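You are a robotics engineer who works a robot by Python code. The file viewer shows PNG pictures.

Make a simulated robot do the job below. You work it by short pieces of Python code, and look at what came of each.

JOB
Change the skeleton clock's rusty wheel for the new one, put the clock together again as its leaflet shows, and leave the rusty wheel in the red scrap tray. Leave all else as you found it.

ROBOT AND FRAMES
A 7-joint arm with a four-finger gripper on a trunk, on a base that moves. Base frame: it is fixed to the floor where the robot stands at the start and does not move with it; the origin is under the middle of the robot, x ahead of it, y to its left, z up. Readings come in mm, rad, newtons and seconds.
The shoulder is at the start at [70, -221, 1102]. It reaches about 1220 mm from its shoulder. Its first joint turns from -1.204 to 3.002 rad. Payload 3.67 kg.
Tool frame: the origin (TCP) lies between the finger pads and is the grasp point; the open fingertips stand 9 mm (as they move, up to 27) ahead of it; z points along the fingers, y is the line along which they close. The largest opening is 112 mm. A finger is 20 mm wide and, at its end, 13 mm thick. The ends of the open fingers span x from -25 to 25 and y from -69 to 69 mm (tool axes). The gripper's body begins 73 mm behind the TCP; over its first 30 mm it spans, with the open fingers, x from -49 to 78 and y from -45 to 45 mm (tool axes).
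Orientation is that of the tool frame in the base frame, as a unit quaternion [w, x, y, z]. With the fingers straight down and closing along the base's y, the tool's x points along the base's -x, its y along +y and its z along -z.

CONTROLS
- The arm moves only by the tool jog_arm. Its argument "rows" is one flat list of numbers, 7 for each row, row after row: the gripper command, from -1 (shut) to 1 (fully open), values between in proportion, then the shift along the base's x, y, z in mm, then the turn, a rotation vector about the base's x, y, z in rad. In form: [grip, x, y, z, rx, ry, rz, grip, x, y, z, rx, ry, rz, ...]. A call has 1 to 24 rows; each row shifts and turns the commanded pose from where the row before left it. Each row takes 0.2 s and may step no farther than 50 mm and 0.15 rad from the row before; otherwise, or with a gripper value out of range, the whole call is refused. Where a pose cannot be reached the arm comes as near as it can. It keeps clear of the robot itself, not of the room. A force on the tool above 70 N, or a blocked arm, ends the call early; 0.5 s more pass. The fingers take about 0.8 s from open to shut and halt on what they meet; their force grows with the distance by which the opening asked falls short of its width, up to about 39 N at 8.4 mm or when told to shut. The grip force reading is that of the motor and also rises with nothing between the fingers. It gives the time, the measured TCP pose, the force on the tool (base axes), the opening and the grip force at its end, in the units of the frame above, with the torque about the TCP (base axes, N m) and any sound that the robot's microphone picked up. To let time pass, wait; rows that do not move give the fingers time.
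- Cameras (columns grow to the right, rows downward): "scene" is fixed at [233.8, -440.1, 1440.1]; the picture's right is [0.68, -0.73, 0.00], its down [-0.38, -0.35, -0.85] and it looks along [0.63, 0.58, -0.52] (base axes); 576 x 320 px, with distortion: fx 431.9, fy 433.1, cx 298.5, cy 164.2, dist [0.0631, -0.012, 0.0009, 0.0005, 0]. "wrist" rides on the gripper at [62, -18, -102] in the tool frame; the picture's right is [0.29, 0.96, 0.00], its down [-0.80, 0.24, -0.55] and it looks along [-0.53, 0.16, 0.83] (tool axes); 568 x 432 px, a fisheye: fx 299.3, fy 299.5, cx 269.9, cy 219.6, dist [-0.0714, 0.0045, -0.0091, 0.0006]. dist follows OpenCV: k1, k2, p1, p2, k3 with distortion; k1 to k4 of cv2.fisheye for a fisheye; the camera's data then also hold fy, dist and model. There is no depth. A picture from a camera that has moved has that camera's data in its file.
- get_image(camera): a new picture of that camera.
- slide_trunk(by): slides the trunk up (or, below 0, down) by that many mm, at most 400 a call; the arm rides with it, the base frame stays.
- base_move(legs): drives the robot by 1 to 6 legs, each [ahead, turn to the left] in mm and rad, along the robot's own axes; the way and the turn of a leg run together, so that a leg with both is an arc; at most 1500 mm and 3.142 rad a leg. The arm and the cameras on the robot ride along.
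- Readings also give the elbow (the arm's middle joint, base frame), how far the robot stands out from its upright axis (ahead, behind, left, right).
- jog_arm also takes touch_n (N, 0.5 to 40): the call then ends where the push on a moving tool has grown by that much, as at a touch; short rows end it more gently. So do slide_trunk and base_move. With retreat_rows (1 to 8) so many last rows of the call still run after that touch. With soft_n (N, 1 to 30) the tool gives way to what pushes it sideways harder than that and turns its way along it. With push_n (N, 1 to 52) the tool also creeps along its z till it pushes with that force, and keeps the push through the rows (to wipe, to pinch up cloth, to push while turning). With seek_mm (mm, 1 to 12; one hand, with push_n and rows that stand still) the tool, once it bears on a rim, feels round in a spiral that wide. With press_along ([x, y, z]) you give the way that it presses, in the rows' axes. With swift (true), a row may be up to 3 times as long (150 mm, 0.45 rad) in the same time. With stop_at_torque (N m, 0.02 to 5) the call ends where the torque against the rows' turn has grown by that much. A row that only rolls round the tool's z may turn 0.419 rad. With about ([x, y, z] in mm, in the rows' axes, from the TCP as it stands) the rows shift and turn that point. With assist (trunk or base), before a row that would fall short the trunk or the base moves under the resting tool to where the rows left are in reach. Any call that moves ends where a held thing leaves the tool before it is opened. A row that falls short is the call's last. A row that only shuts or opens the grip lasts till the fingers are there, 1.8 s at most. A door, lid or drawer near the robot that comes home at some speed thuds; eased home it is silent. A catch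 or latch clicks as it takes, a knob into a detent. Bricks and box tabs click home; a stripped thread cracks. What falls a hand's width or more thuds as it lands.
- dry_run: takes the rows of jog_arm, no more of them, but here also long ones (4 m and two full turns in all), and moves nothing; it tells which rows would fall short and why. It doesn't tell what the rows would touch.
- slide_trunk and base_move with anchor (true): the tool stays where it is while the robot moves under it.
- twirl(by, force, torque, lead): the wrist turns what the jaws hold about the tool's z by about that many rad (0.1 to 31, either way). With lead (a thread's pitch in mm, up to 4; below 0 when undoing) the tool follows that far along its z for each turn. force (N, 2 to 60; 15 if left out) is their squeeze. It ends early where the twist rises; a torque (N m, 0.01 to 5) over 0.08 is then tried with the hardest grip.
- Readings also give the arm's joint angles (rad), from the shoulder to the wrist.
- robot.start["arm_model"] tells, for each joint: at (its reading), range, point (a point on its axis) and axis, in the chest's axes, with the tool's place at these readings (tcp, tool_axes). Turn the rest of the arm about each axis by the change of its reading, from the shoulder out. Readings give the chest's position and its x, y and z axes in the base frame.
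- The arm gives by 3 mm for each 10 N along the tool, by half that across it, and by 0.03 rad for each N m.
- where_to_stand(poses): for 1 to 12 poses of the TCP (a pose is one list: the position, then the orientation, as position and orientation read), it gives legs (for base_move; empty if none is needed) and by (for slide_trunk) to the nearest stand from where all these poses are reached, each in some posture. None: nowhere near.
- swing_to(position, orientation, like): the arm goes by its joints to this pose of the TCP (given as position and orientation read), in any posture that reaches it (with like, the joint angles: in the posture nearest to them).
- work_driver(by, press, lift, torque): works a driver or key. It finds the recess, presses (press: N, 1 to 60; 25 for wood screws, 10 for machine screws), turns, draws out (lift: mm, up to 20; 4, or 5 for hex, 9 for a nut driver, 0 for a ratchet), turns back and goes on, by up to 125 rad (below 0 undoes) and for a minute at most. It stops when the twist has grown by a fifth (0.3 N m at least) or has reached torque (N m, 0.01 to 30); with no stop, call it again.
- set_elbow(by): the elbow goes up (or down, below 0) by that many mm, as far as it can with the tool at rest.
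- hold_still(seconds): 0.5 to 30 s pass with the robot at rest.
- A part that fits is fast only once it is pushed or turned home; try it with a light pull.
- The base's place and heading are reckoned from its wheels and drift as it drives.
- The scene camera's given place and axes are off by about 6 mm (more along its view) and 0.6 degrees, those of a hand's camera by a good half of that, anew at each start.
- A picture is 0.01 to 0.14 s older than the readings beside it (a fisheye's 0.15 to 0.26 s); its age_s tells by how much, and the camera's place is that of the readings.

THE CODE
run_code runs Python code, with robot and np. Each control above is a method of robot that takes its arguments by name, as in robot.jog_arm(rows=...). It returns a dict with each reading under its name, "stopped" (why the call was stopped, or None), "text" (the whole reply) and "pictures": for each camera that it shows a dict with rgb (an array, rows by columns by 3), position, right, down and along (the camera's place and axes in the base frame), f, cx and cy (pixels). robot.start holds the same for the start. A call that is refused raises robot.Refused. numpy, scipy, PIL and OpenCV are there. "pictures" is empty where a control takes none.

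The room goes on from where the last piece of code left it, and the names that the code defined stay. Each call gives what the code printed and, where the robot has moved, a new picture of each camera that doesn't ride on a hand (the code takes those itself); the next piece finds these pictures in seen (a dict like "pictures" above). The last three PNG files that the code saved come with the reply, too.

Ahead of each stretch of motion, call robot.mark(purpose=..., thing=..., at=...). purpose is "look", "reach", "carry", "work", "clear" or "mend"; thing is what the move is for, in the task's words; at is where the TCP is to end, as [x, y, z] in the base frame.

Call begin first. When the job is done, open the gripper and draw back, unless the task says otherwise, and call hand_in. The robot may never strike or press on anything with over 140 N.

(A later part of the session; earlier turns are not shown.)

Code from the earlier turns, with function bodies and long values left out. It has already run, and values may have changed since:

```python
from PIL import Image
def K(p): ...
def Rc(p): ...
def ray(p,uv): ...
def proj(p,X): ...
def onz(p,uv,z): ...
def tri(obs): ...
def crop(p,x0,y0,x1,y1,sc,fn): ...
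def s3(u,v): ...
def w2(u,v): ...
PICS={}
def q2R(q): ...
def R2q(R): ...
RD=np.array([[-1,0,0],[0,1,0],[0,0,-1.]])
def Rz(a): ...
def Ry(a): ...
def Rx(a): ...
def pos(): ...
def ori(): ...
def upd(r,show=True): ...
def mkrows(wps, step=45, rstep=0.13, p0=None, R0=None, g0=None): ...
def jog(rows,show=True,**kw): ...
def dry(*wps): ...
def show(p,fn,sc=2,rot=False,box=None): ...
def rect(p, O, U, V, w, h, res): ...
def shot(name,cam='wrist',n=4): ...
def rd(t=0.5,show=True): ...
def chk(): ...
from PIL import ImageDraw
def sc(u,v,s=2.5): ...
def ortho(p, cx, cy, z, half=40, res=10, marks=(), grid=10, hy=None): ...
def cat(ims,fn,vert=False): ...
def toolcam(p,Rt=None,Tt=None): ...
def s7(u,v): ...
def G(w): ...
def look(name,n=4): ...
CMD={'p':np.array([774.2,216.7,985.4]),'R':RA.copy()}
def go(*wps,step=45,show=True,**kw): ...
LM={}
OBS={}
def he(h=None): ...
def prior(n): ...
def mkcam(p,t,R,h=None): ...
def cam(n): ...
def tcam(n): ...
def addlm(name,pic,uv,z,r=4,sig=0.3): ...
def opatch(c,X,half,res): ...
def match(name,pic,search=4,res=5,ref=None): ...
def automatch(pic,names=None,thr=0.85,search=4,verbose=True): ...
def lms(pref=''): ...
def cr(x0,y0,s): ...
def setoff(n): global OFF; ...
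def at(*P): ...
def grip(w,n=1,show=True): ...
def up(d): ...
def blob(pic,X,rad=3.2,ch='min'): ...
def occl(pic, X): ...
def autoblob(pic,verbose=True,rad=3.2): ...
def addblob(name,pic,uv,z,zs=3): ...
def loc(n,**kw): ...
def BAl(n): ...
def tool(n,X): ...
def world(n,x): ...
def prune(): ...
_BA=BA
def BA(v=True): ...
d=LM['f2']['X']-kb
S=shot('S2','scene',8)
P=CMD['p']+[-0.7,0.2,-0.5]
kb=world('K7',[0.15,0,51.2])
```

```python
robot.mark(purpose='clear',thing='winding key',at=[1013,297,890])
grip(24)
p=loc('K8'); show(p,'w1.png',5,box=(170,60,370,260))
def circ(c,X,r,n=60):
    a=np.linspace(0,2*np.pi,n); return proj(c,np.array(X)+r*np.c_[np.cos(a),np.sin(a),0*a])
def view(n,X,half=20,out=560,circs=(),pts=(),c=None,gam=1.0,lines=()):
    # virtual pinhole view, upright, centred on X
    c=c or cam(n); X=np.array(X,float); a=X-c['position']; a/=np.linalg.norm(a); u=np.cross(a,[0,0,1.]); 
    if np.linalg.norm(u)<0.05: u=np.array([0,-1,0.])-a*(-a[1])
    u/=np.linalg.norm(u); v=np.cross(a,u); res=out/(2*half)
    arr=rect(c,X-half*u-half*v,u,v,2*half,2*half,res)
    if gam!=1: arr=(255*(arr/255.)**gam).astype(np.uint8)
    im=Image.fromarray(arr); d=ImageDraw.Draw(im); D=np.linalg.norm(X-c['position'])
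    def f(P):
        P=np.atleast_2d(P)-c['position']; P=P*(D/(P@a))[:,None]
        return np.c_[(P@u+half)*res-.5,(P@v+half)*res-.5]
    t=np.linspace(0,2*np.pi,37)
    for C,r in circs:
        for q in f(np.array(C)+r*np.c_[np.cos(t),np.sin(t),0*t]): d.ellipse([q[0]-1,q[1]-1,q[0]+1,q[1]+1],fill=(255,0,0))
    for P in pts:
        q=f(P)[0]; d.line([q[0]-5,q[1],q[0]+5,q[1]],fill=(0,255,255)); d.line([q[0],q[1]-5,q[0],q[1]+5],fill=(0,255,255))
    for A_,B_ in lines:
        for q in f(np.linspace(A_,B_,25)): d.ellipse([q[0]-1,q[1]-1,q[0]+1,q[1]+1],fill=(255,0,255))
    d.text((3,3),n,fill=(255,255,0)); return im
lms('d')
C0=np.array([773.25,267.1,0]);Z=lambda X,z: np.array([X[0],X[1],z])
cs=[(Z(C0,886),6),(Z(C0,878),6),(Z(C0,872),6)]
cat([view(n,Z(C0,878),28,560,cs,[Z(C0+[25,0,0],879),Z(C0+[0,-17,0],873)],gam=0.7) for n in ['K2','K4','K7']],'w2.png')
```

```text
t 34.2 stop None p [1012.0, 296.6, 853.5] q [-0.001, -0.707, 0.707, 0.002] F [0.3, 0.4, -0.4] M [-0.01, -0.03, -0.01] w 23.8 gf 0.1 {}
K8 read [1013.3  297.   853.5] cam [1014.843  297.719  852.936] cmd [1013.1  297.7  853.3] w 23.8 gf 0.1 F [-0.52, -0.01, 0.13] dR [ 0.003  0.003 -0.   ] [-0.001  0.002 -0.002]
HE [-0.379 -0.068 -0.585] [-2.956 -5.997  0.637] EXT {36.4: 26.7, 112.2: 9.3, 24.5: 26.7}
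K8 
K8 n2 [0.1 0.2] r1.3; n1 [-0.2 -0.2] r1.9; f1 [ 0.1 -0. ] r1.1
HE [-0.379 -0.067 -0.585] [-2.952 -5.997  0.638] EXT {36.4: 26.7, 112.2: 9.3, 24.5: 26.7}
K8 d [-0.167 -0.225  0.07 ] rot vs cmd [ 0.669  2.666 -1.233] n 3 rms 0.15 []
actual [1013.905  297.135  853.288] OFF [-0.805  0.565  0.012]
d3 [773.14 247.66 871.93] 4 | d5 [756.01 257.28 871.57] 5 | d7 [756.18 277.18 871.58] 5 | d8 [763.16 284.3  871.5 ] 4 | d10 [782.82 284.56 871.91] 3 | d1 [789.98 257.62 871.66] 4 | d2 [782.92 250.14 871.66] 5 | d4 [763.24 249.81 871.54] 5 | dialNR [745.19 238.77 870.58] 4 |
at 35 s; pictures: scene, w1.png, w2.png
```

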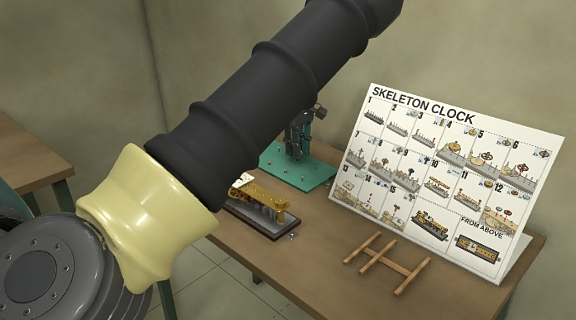

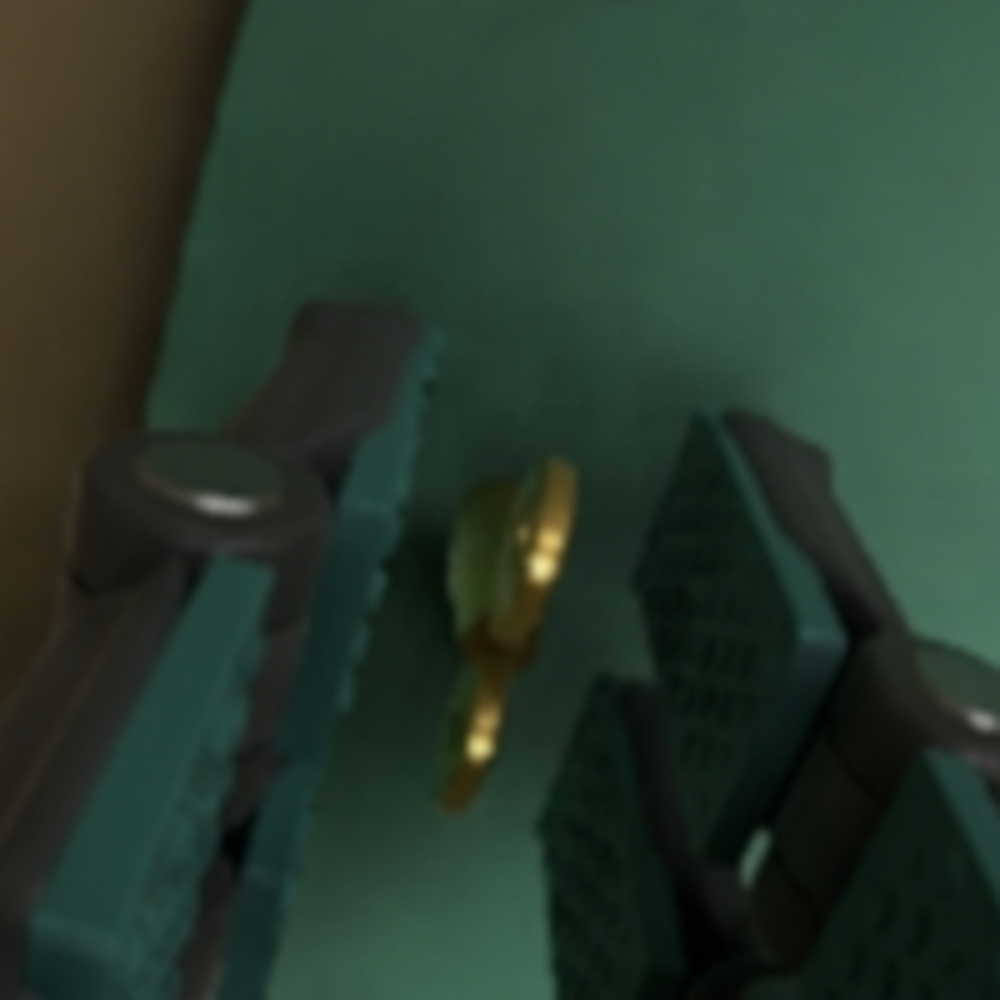

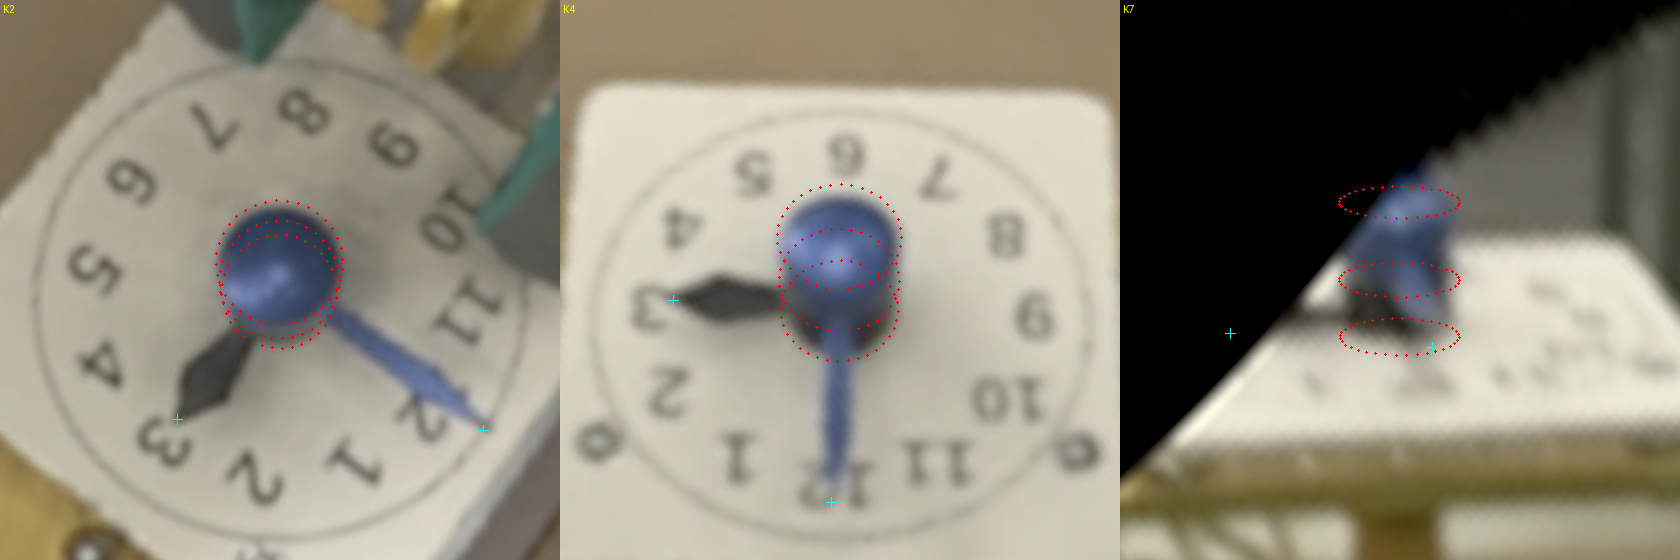

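```python
R0=RD.copy()
robot.mark(purpose='reach',thing='minute hand',at=[789,267,905])
go((up(30),),(at(960,290,930),Rz(1.1)@RD,G(26)),(at(789.2,267.2,922),R0),step=30)
p=loc('M1'); show(p,'w1.png',2.5)
C0=np.array([773.1,267.3,0])
cs=[(Z(C0,883.5),5.8),(Z(C0,877.5),5.8),(Z(C0,871.7),5.8)]
cat([view(n,Z(C0,878),20,560,cs,[Z(C0,887)],gam=0.7) for n in ['M1','K4','A2']],'w2.png')
print(tool('M1',Z(C0,880)))
```

```text
t 37.8 stop None p [785.6, 267.3, 921.7] q [0.003, 0.001, 1.0, -0.001] F [-0.3, 0.4, 0.8] M [-0.01, -0.03, 0.01] w 25.5 gf 0.0 {}
M1 read [786.1 267.4 921.3] cam [788.756 266.514 922.291] cmd [788.395 267.765 922.012] w 25.5 gf 0.1 F [-0.75, -0.21, -0.03] dR [-0.002 -0.006  0.   ] [-0.002 -0.005 -0.001]
HE [-0.359 -0.011 -0.591] [-2.499 -6.036  0.606] EXT {36.4: 26.7, 112.2: 9.3, 24.5: 26.7}
M1 d5 0.98 [-0. -0.]; d7 0.96 [ 0. -0.]; d8 0.94 [ 0.1 -0. ]; d4 0.97 [ 0. -0.]; nutL 0.94 [-0.  0.]; dialNR 0.95 [0.  0.1]; nutR 0.87 [ 0. -0.]; plNR 0.97 [0. 0.]
M1 
HE [-0.359 -0.01  -0.592] [-2.493 -6.031  0.607] EXT {36.4: 26.7, 112.2: 9.3, 24.5: 26.7}
M1 d [-0.188  0.504  0.135] rot vs cmd [-2.178 -5.42  -0.6  ] n 8 rms 0.07 []
actual [787.24  267.462 921.931] OFF [1.155 0.304 0.082]
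[14.367 -0.079 41.854]
at 38 s; pictures: scene, w1.png, w2.png
```

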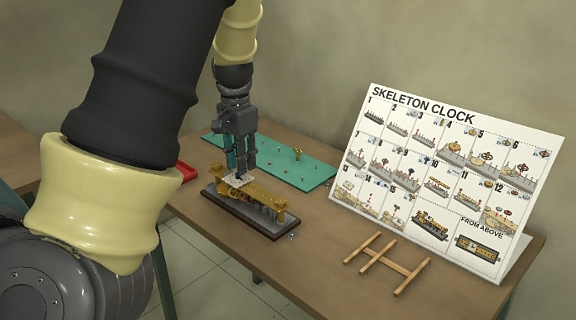

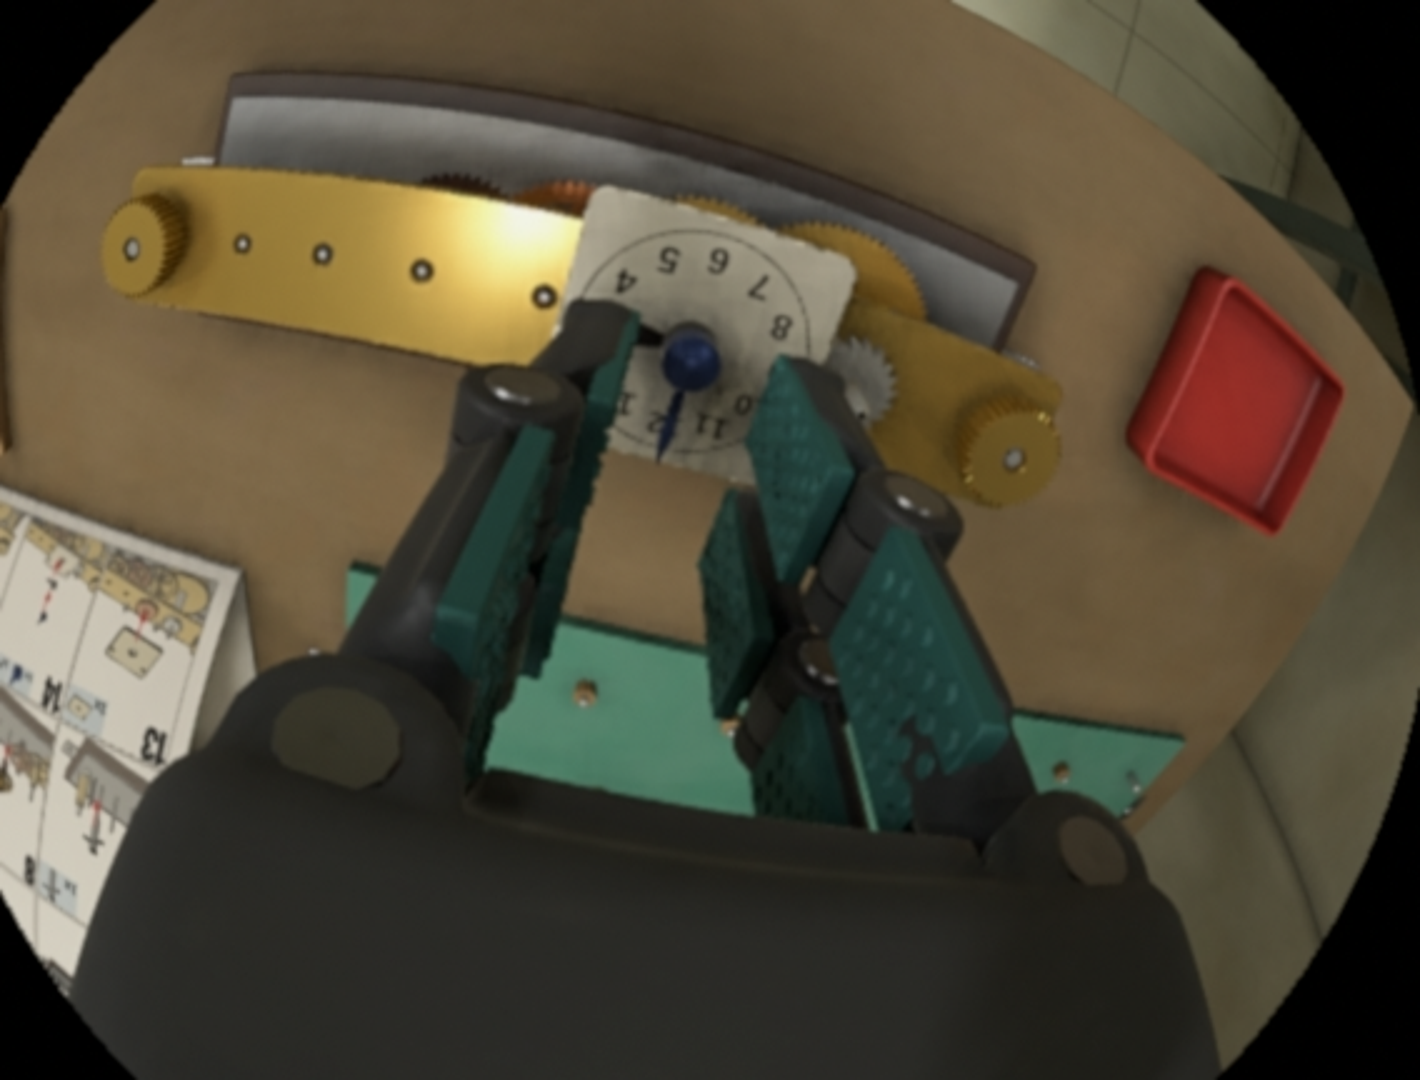

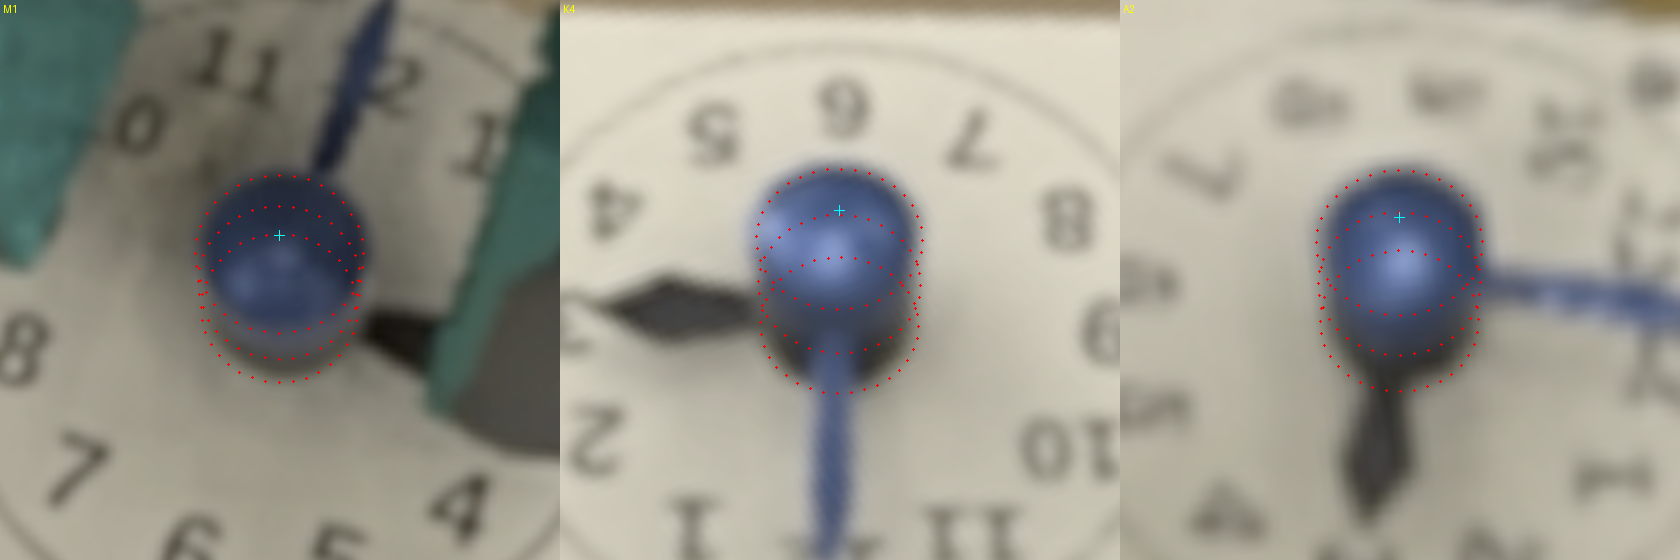

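```python
go((CMD['p']+[1.3,-0.1,-17.0],None,G(22)),step=9)
r=grip(7.5)
p=loc('M2'); print(tool('M2',Z(C0,877.5)))
show(p,'w1.png',5,box=(170,60,370,260))
```

```text
t 39.1 stop None p [788.3, 267.0, 905.3] q [0.002, 0.0, 1.0, -0.001] F [-0.7, 0.1, -0.5] M [-0.01, 0.02, 0.01] w 21.7 gf 0.0 {}
t 39.8 stop None p [788.5, 266.7, 905.0] q [0.002, 0.0, 1.0, -0.001] F [0.6, -1.8, -0.4] M [-0.05, -0.03, -0.01] w 11.8 gf 17.0 {}
M2 read [788.5 266.7 905. ] cam [788.878 267.46  905.269] cmd [789.695 267.665 905.012] w 11.8 gf 17.2 F [0.66, -1.89, 0.22] dR [-0.004 -0.004  0.002] [-0.002 -0.002  0.   ]
HE [-0.333 -0.002 -0.572] [-2.455 -6.257  0.632] EXT {36.4: 26.7, 112.2: 9.3, 24.5: 26.7}
M2 d5 0.97 [-0.  -0.1]; d7 0.95 [-0. -0.]; nutL 0.94 [-0.   0.1]; dialNR 0.94 [0.1 0. ]; nutR 0.86 [-0. -0.]; plNR 0.97 [-0.1 -0. ]
M2 
HE [-0.334 -0.001 -0.572] [-2.447 -6.251  0.633] EXT {36.4: 26.7, 112.2: 9.3, 24.5: 26.7}
M2 d [ 0.015  0.035 -0.184] rot vs cmd [-3.442 -3.06   1.097] n 6 rms 0.09 []
actual [788.704 267.115 904.95 ] OFF [0.991 0.551 0.062]
[15.688  0.297 27.402]
at 40 s; pictures: scene, w1.png
```

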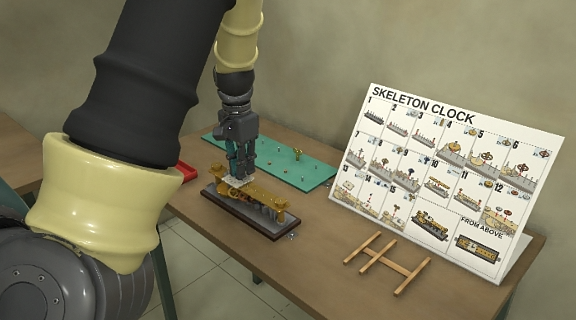

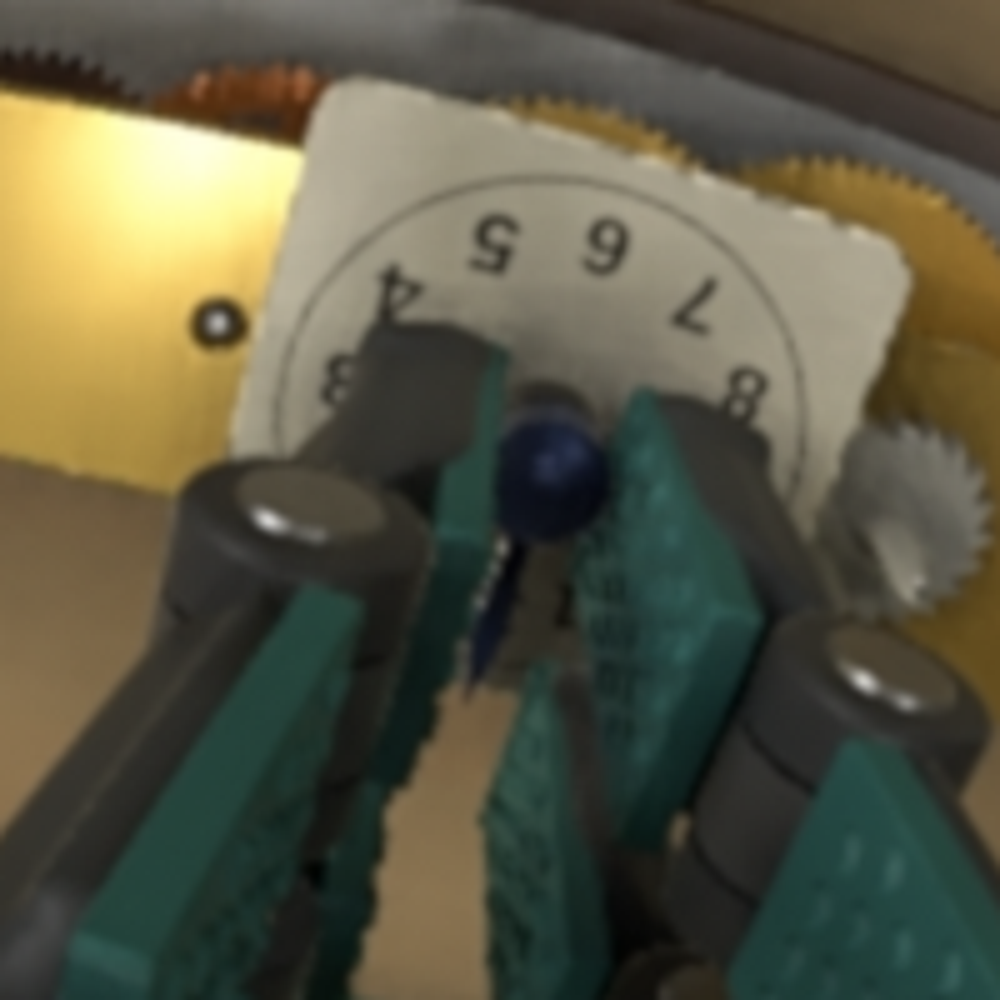

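```python
robot.mark(purpose='carry',thing='minute hand',at=[959,404,832])
r=go((up(14),),step=3.5,touch_n=12)
if not r['stopped']:
    p=loc('M3'); show(p,'w1.png',5,box=(170,60,370,260))
```

```text
t 41.6 stop None p [788.2, 268.5, 918.9] q [0.002, -0.001, 1.0, -0.001] F [0.5, -1.3, -0.8] M [-0.06, 0.0, -0.02] w 11.8 gf 16.2 {'heard': 'pop'}
M3 read [788.3 268.3 918.8] cam [789.227 267.69  920.222] cmd [789.695 267.665 919.012] w 11.8 gf 16.6 F [-0.06, 0.14, 0.15] dR [-0.002 -0.004  0.002] [-0.002 -0.001 -0.001]
HE [-0.345 -0.001 -0.561] [-2.392 -6.06   0.584] EXT {36.4: 26.8, 112.2: 9.4, 24.5: 26.8}
M3 d5 0.98 [-0.  0.]; d7 0.96 [0. 0.]; d8 0.94 [0. 0.]; d4 0.98 [-0. -0.]; nutL 0.96 [0. 0.]; dialNR 0.94 [ 0.2 -0.2]; nutR 0.87 [-0.   0.1]; plNR 0.98 [ 0. -0.]
M3 
HE [-0.345 -0.001 -0.56 ] [-2.39  -6.062  0.585] EXT {36.4: 26.8, 112.2: 9.4, 24.5: 26.8}
M3 d [-0.671  0.421 -0.134] rot vs cmd [-2.48  -2.373  0.546] n 8 rms 0.11 []
actual [788.093 268.416 919.377] OFF [ 1.602 -0.751 -0.365]
at 42 s; pictures: scene, w1.png
```

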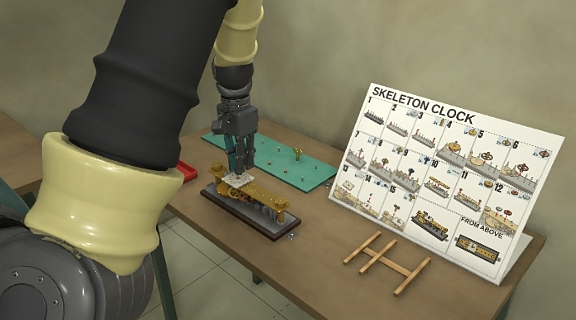

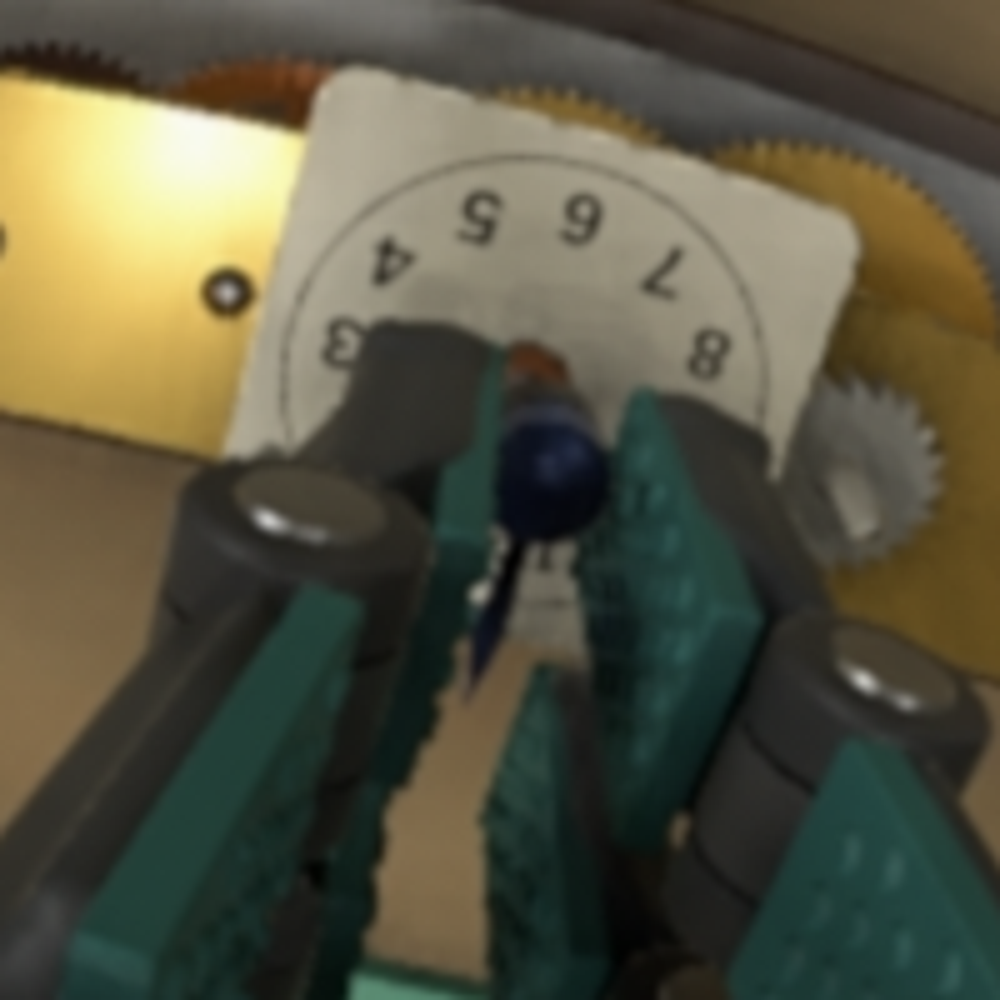

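```python
S=shot('S3','scene',10); show(S,'s.png',16,box=(210,150,270,200))
a=PICS['M2']['rgb'];b=PICS['M3']['rgb']
g=lambda x:Image.fromarray((255*(x/255.)**0.55).astype(np.uint8)).crop((245,110,315,210)).resize((840,1200),Image.BICUBIC)
cat([g(a),g(b)],'w1.png')
```

```text
at 42 s; pictures: s.png, w1.png
```

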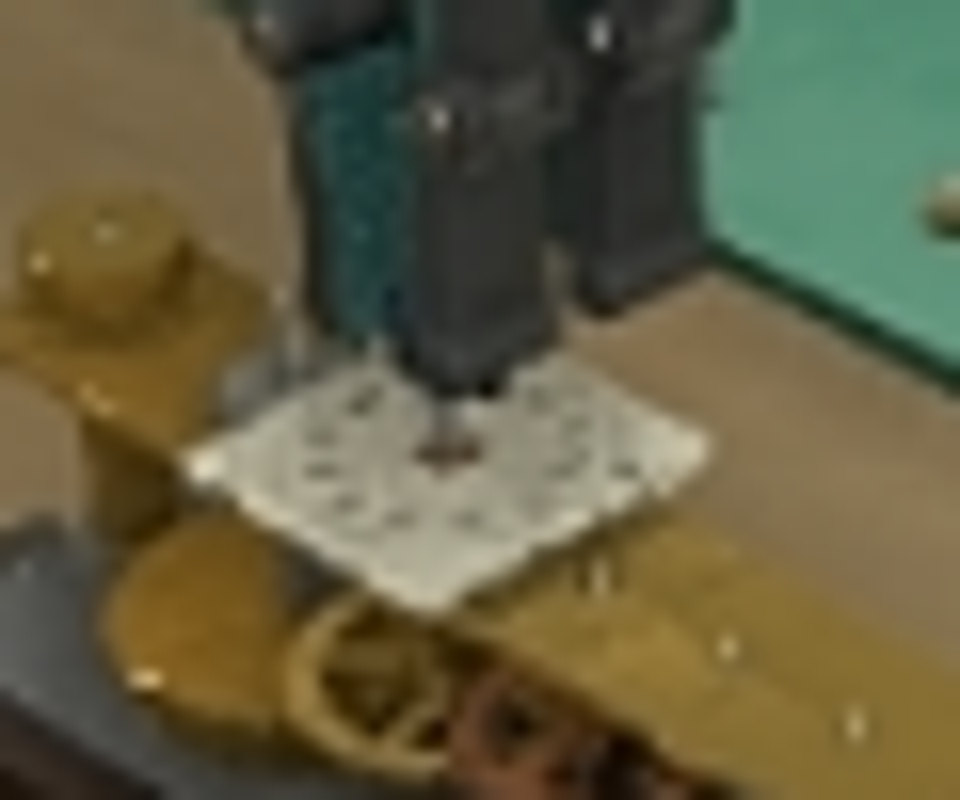

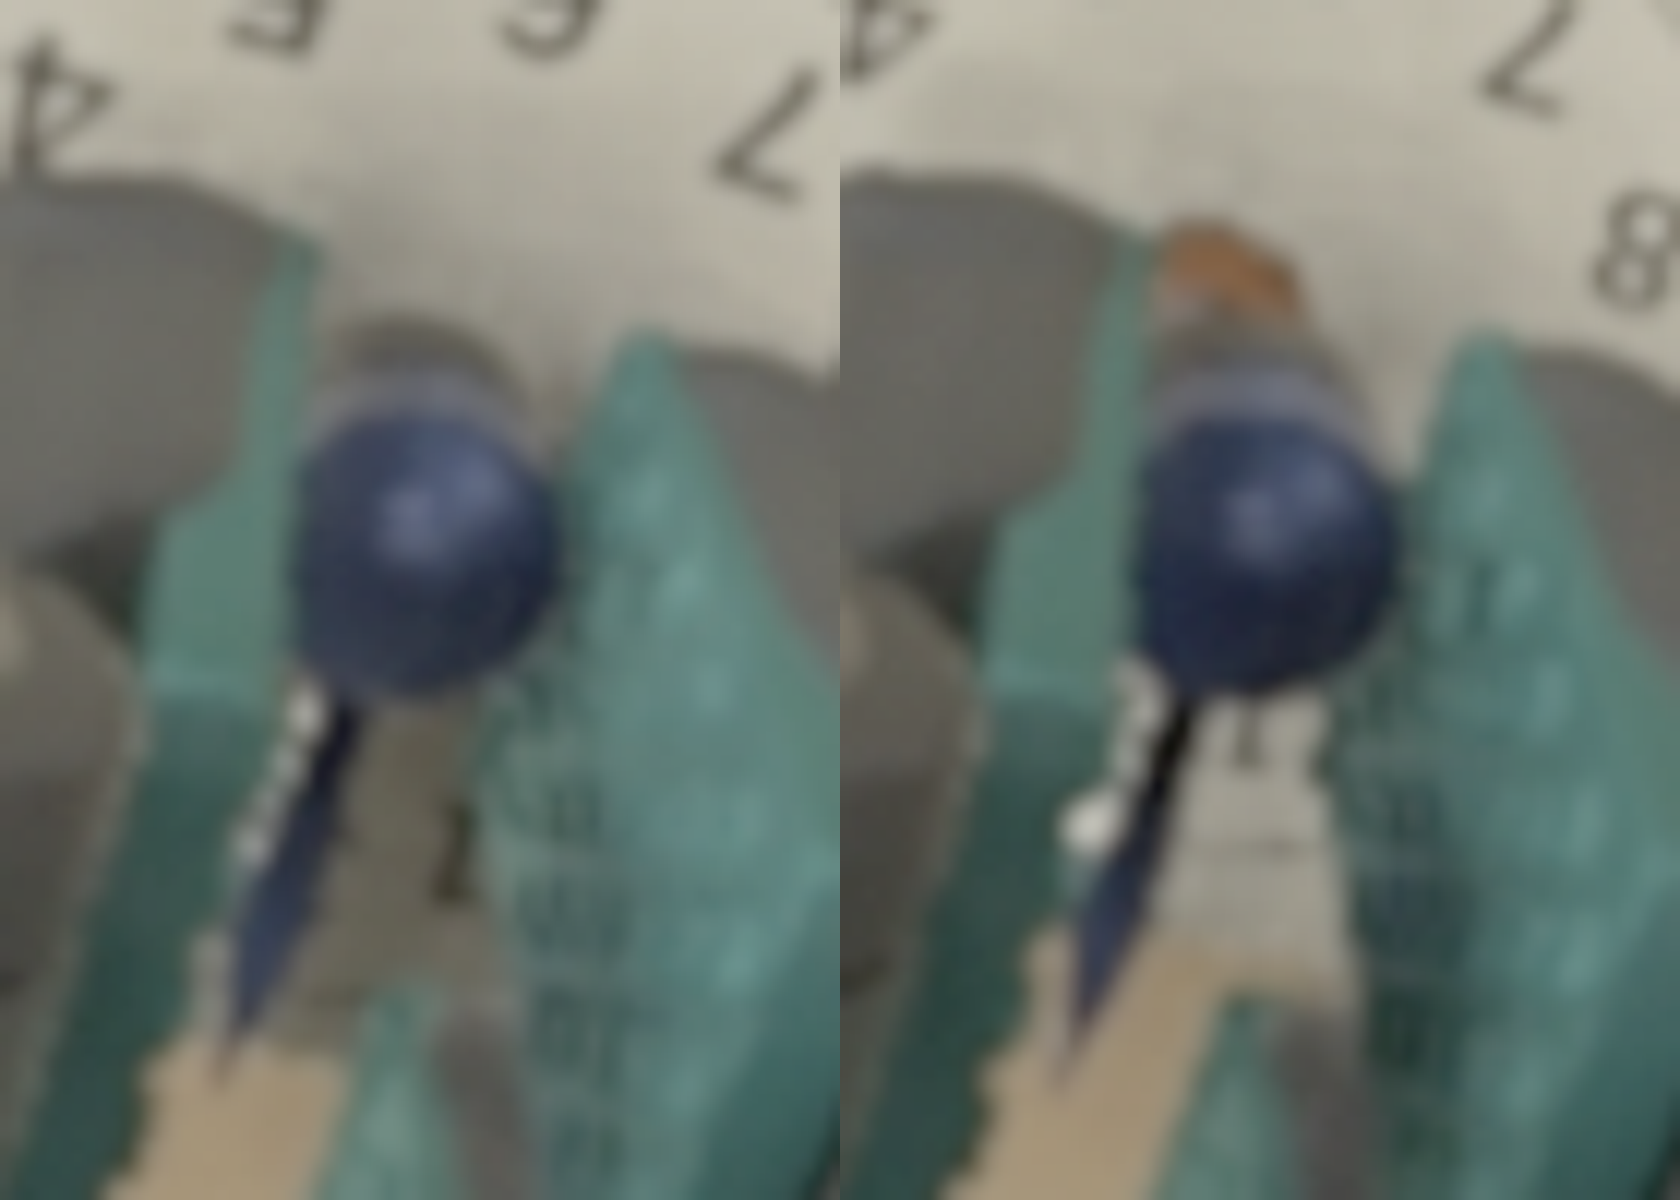

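```python
a=shot('tmp',n=8)['rgb'].astype(float)
rd(4.0)
b=shot('tmp',n=8)['rgb'].astype(float)
for nm,x in [('M3',PICS['M3']['rgb'].astype(float)),('a',a),('b',b)]:
    print(nm,(x[131:148,278:282,0].mean(1)/x[100:110,290:300,0].mean()*100).round(1))
cs=[(Z(C0,871.7),4.5),(Z(C0,871.7),2)]
print(LM['n4']['X'],LM['n3']['X'],LM['n2']['X'],LM['n1']['X'])
```

```text
t 46.2 stop None p [788.3, 268.4, 918.8] q [0.002, -0.001, 1.0, -0.001] F [0.0, -0.1, -0.7] M [0.01, -0.02, -0.01] w 11.8 gf 17.0 {}
M3 [46.9 42.9 43.2 44.  42.4 38.7 34.7 31.3 27.4 27.1 30.8 31.8 29.9 23.3 14.4 11.1 11.1]
a [46.8 42.7 42.9 44.  42.6 38.7 34.6 31.1 27.4 27.  31.1 32.1 29.6 23.  14.1 11.2 11.5]
b [50.3 47.4 45.9 43.9 41.5 37.8 34.2 31.3 27.5 27.1 30.9 32.1 29.8 23.2 14.5 11.  11.2]
[944.825 405.086 815.305] [943.282 339.802 814.814] [942.984 276.443 815.671] [943.265 212.765 817.712]
at 46 s; pictures: scene
```

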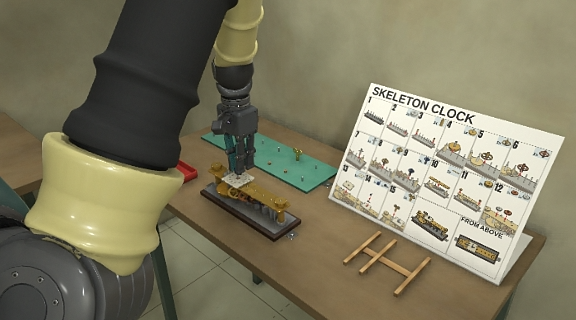

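```python
go((up(12),),(at(850,320,925),),(at(959.2,404,876),),step=25)
p=loc('M4'); show(p,'w1.png',2.5); show(p,'w2.png',8,box=(225,90,335,210))
lms('n')
```

```text
t 48.9 stop None p [959.1, 401.9, 875.7] q [0.0, 0.0, 1.0, -0.002] F [-1.5, 0.0, -0.3] M [0.02, -0.04, 0.0] w 11.8 gf 17.0 {}
M4 read [960.1 402.3 875.3] cam [962.29  401.709 876.092] cmd [960.802 403.249 875.635] w 11.8 gf 17.3 F [-0.02, -0.31, -0.32] dR [-0.004 -0.006  0.   ] [-0.002 -0.002 -0.   ]
HE [-0.394  0.049 -0.548] [-2.175 -5.495  0.921] EXT {36.4: 26.9, 112.2: 9.4, 24.5: 26.9}
M4 
M4 n2 [0.1 0.1] r1.2; n3 [-0.1  0. ] r1.2; n5 [ 0. -0.] r1.3; n1 [ 0.5 -0.2] r1.6; f1 [-0.2 -0.1] r1.4; n6 [ 0. -0.] r1.4
HE [-0.394  0.05  -0.548] [-2.162 -5.494  0.921] EXT {36.4: 26.9, 112.2: 9.4, 24.5: 26.9}
M4 d [-0.399  0.787 -0.393] rot vs cmd [-2.332 -3.747  0.09 ] n 5 rms 0.08 []
actual [960.796 402.792 875.303] OFF [0.006 0.458 0.332]
nutL [773.12 348.6  876.2 ] 6 | nutR [774.07 122.19 876.53] 5 | n2 [943.04 276.26 815.79] 9 | n3 [943.12 339.32 815.43] 5 | n4 [944.97 404.87 815.33] 2 | n5 [942.85 466.14 813.  ] 1 | n1 [943.27 212.65 817.83] 6 | n6 [942.61 530.4  813.  ] 1 |
at 50 s; pictures: scene, w1.png, w2.png
```

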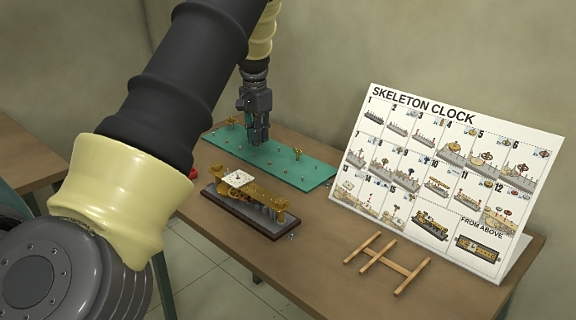

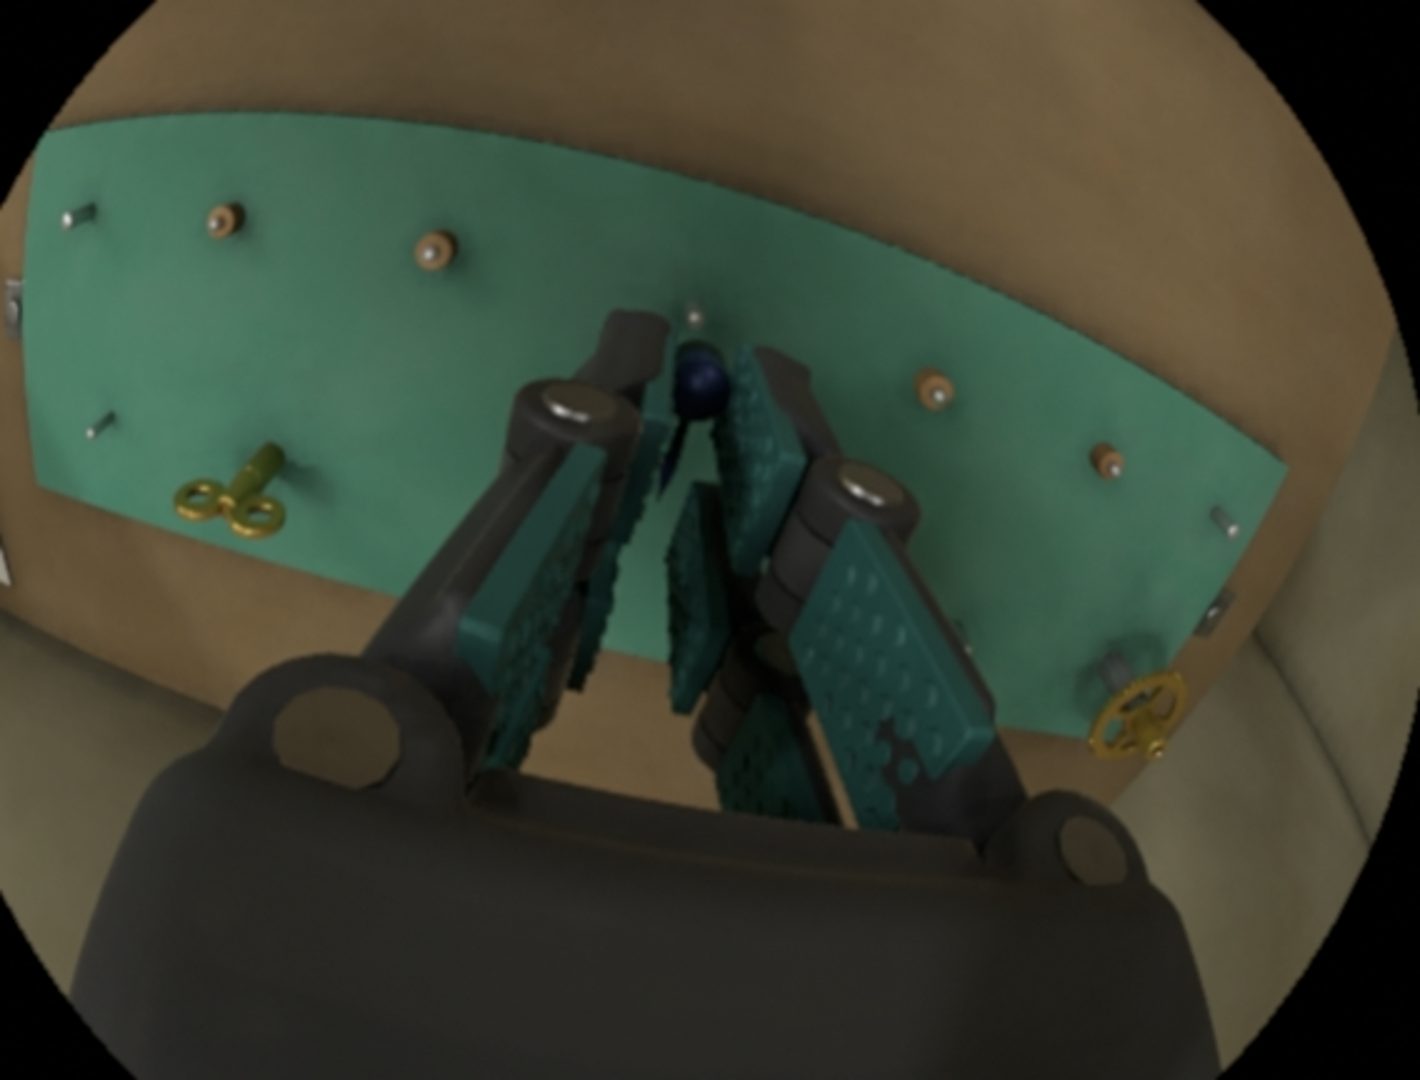

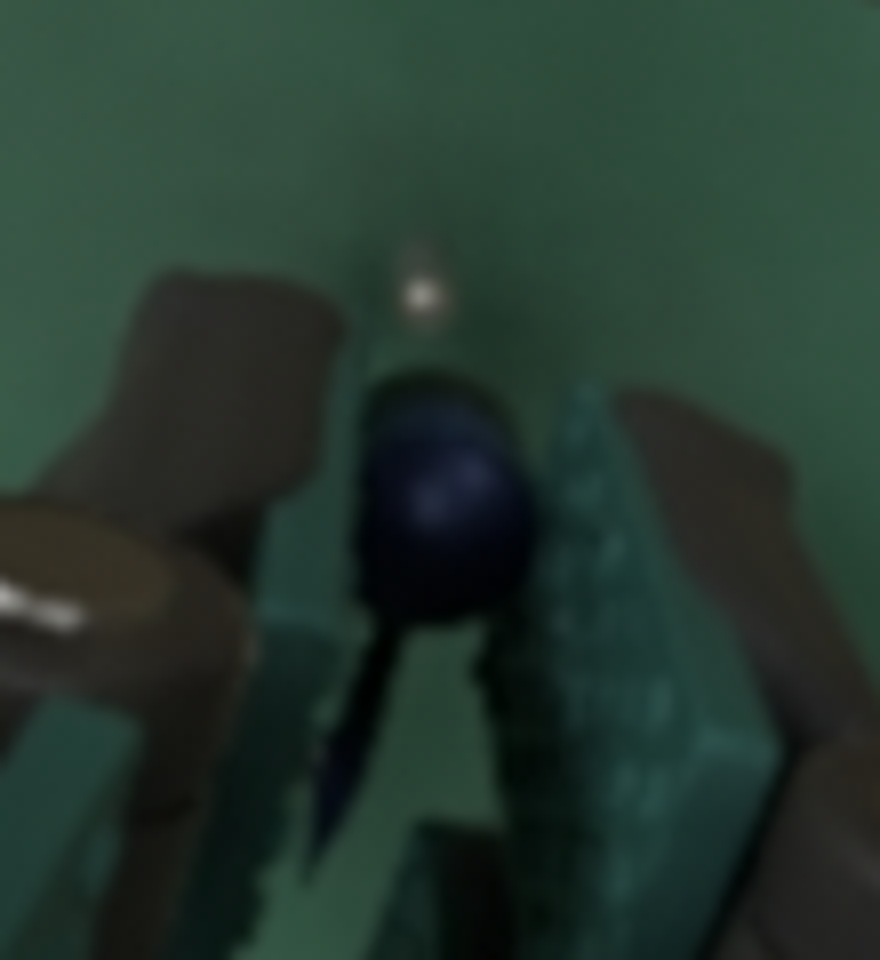

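```python
def force_blob(pic,n,uv=None,rad=3.5):
    X=LM[n]['X'] if uv is None else onz(cam(pic),uv,LM[n]['X'][2])
    b=blob(pic,X,rad)
    if b is None: print('no blob',pic,n); 
    OBS[(pic,n)]=(b[0] if b else np.array(uv),0.4)
force_blob('M4','n4',cr(225,90,8)(422,295))
addblob('n7','M4',sc(1233,531),817)
for pn in ['K1','K2','K4']: 
    for n in ['n5','n6','n4']:
        if not occl(pn,LM[n]['X']):
            b=blob(pn,LM[n]['X'],4.5)
            if b: OBS[(pn,n)]=(b[0],0.5); print(pn,n,b[0]-proj(cam(pn),LM[n]['X']))
BAl('M4'); setoff('M4'); lms('n'); lms('f')
hb=world('M4',[15.7,0,33.25]); d=LM['n4']['X']-hb; print(hb,d)
P=CMD['p']+[d[0],d[1],d[2]+3]
r=go((P,),step=12)
p=loc('M5'); hb=world('M5',[15.7,0,33.25]); d=LM['n4']['X']-hb; print(hb,d)
```

```text
K1 n4 [ 0.073 -0.058]
K2 n4 [-0.068  0.061]
HE [-0.449  0.031 -0.506] [-2.284 -5.06   0.88 ] EXT {36.4: 26.9, 112.2: 9.5, 24.5: 26.9}
M4 d [-0.377  0.846 -0.334] rot vs cmd [-2.274 -3.735 -0.186] n 7 rms 0.08 []
actual [960.818 402.851 875.362] OFF [-0.016  0.398  0.273]
nutL [773.09 348.56 876.14] 6 | nutR [774.05 122.17 876.43] 5 | n2 [943.03 276.25 815.66] 9 | n3 [943.14 339.33 815.22] 5 | n4 [942.06 401.9  818.92] 3 | n5 [942.87 466.22 813.  ] 1 | n1 [943.26 212.61 817.74] 6 | n6 [942.65 530.49 813.  ] 1 | n7 [941.97 593.04 817.  ] 1 | 
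f2 [1013.25  296.83  817.95] 3 | f3 [1013.56  372.34  817.19] 4 | f4 [1013.15  442.74  817.35] 3 | f5 [1013.52  513.7   816.98] 2 | f1 [1013.53  226.57  818.27] 7 | 
[945.243 402.778 842.054] [ -3.183  -0.88  -23.131]
t 50.5 stop None p [956.0, 402.3, 856.4] q [0.003, 0.0, 1.0, -0.002] F [-0.9, 1.1, 0.3] M [0.0, 0.01, 0.0] w 11.8 gf 16.7 {}
M5 read [956.  402.4 856.4] cam [956.813 401.052 856.469] cmd [957.62  402.369 855.504] w 11.8 gf 16.8 F [0.09, 0.56, -0.42] dR [-0.004 -0.006  0.   ] [-0.003 -0.002 -0.001]
HE [-0.507  0.017 -0.476] [-2.406 -4.64   0.809] EXT {36.4: 27.0, 112.2: 9.5, 24.5: 27.0}
M5 
M5 n2 [0.1 0. ] r1.3; n3 [-0.1 -0.1] r1.1; n5 [0.  0.1] r1.3; n1 [0.3 0.2] r1.6; f1 [-0.2 -0.1] r1.3; n6 [0.  0.2] r1.4; n7 [-0.  -0.2] r1.8
HE [-0.506  0.016 -0.475] [-2.415 -4.648  0.806] EXT {36.4: 27.0, 112.2: 9.5, 24.5: 27.0}
M5 d [ 0.406  0.565 -0.501] rot vs cmd [-3.07  -3.957  0.21 ] n 6 rms 0.11 []
actual [956.813 402.291 855.934] OFF [ 0.807  0.078 -0.429]
[941.245 402.186 822.622] [ 0.806 -0.328 -3.807]
at 51 s; pictures: scene
```

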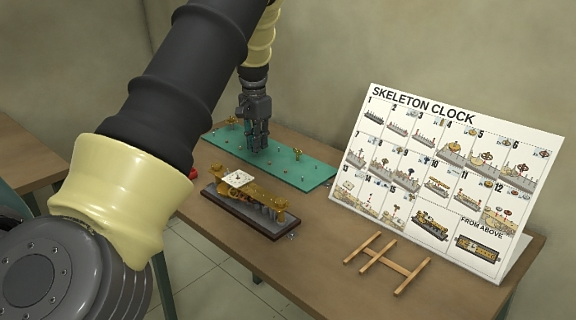

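```python
P=CMD['p']+[1.25,-0.15,-1.5]
r=go((P,),(P+[0,0,-18],),step=3,touch_n=4)
p=loc('M6'); hb=world('M6',[15.7,0,33.25]); print(hb); show(p,'w2.png',8,box=(225,90,335,210))
```

```text
t 52.4 stop stopped in row 4: the force on the tool changed by as much as was asked; the commanded pose now lies on the row's line, as far along as the tool got p [957.4, 403.2, 849.6] q [0.002, -0.001, 1.0, -0.002] F [0.3, 1.0, -0.6] M [0.03, 0.01, -0.01] w 11.8 gf 16.3 {}
time_s: 52.4
position: [957.4, 403.2, 849.6]
orientation: [0.002, -0.001, 1.0, -0.002]
wrist_force: [0.3, 1.0, -0.6]
moment: [0.03, 0.01, -0.01]
grip_width: 11.8
grip_force: 16.3
joint angles: [2.203, 0.244, 0.291, 1.478, -0.529, -0.829, 0.972]
elbow: [730.5, 102.1, 1371.6]
joints allow a turn about the tool's z of: [2.793, -4.363]
trunk travel left (down, up): [-550.0, 290.0]
robot x, y, heading: [125.9, 89.5, 0.616]
stands out: [925.0, 280.0, 300.0, 419.0]
chest position: [127.1, 89.4, 1101.6]
chest axes: [[0.8157, 0.5785, -0.0003], [-0.5785, 0.8157, 0.0003], [0.0004, -0.0001, 1.0]]
stopped in row 4: the force on the tool changed by as much as was asked; the commanded pose now lies on the row's line, as far along as the tool got
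M6 read [957.4 403.1 849.5] cam [958.965 402.078 849.561] cmd [957.4 403.2 849.6] w 11.8 gf 16.5 F [0.31, 0.03, 0.2] dR [ 0.    -0.002 -0.002] [ 0.003  0.001 -0.001]
HE [-0.53   0.018 -0.482] [-2.382 -4.487  0.738] EXT {36.4: 27.0, 112.2: 9.5, 24.5: 27.0}
M6 
M6 n2 [0.3 0.2] r1.2; n3 [-0.1 -0.2] r1.2; n5 [-0.   0.1] r1.2; f1 [-0.1 -0. ] r1.3; n6 [0. 0.] r1.4; n7 [-0.  -0.1] r1.6
HE [-0.531  0.018 -0.483] [-2.384 -4.479  0.736] EXT {36.4: 27.0, 112.2: 9.5, 24.5: 27.0}
M6 d [0.304 0.142 0.423] rot vs cmd [ 1.529 -0.306 -1.406] n 6 rms 0.12 []
actual [958.487 402.731 849.953] OFF [-1.087  0.469 -0.353]
[942.93  402.639 816.636]
at 53 s; pictures: scene, w2.png
```

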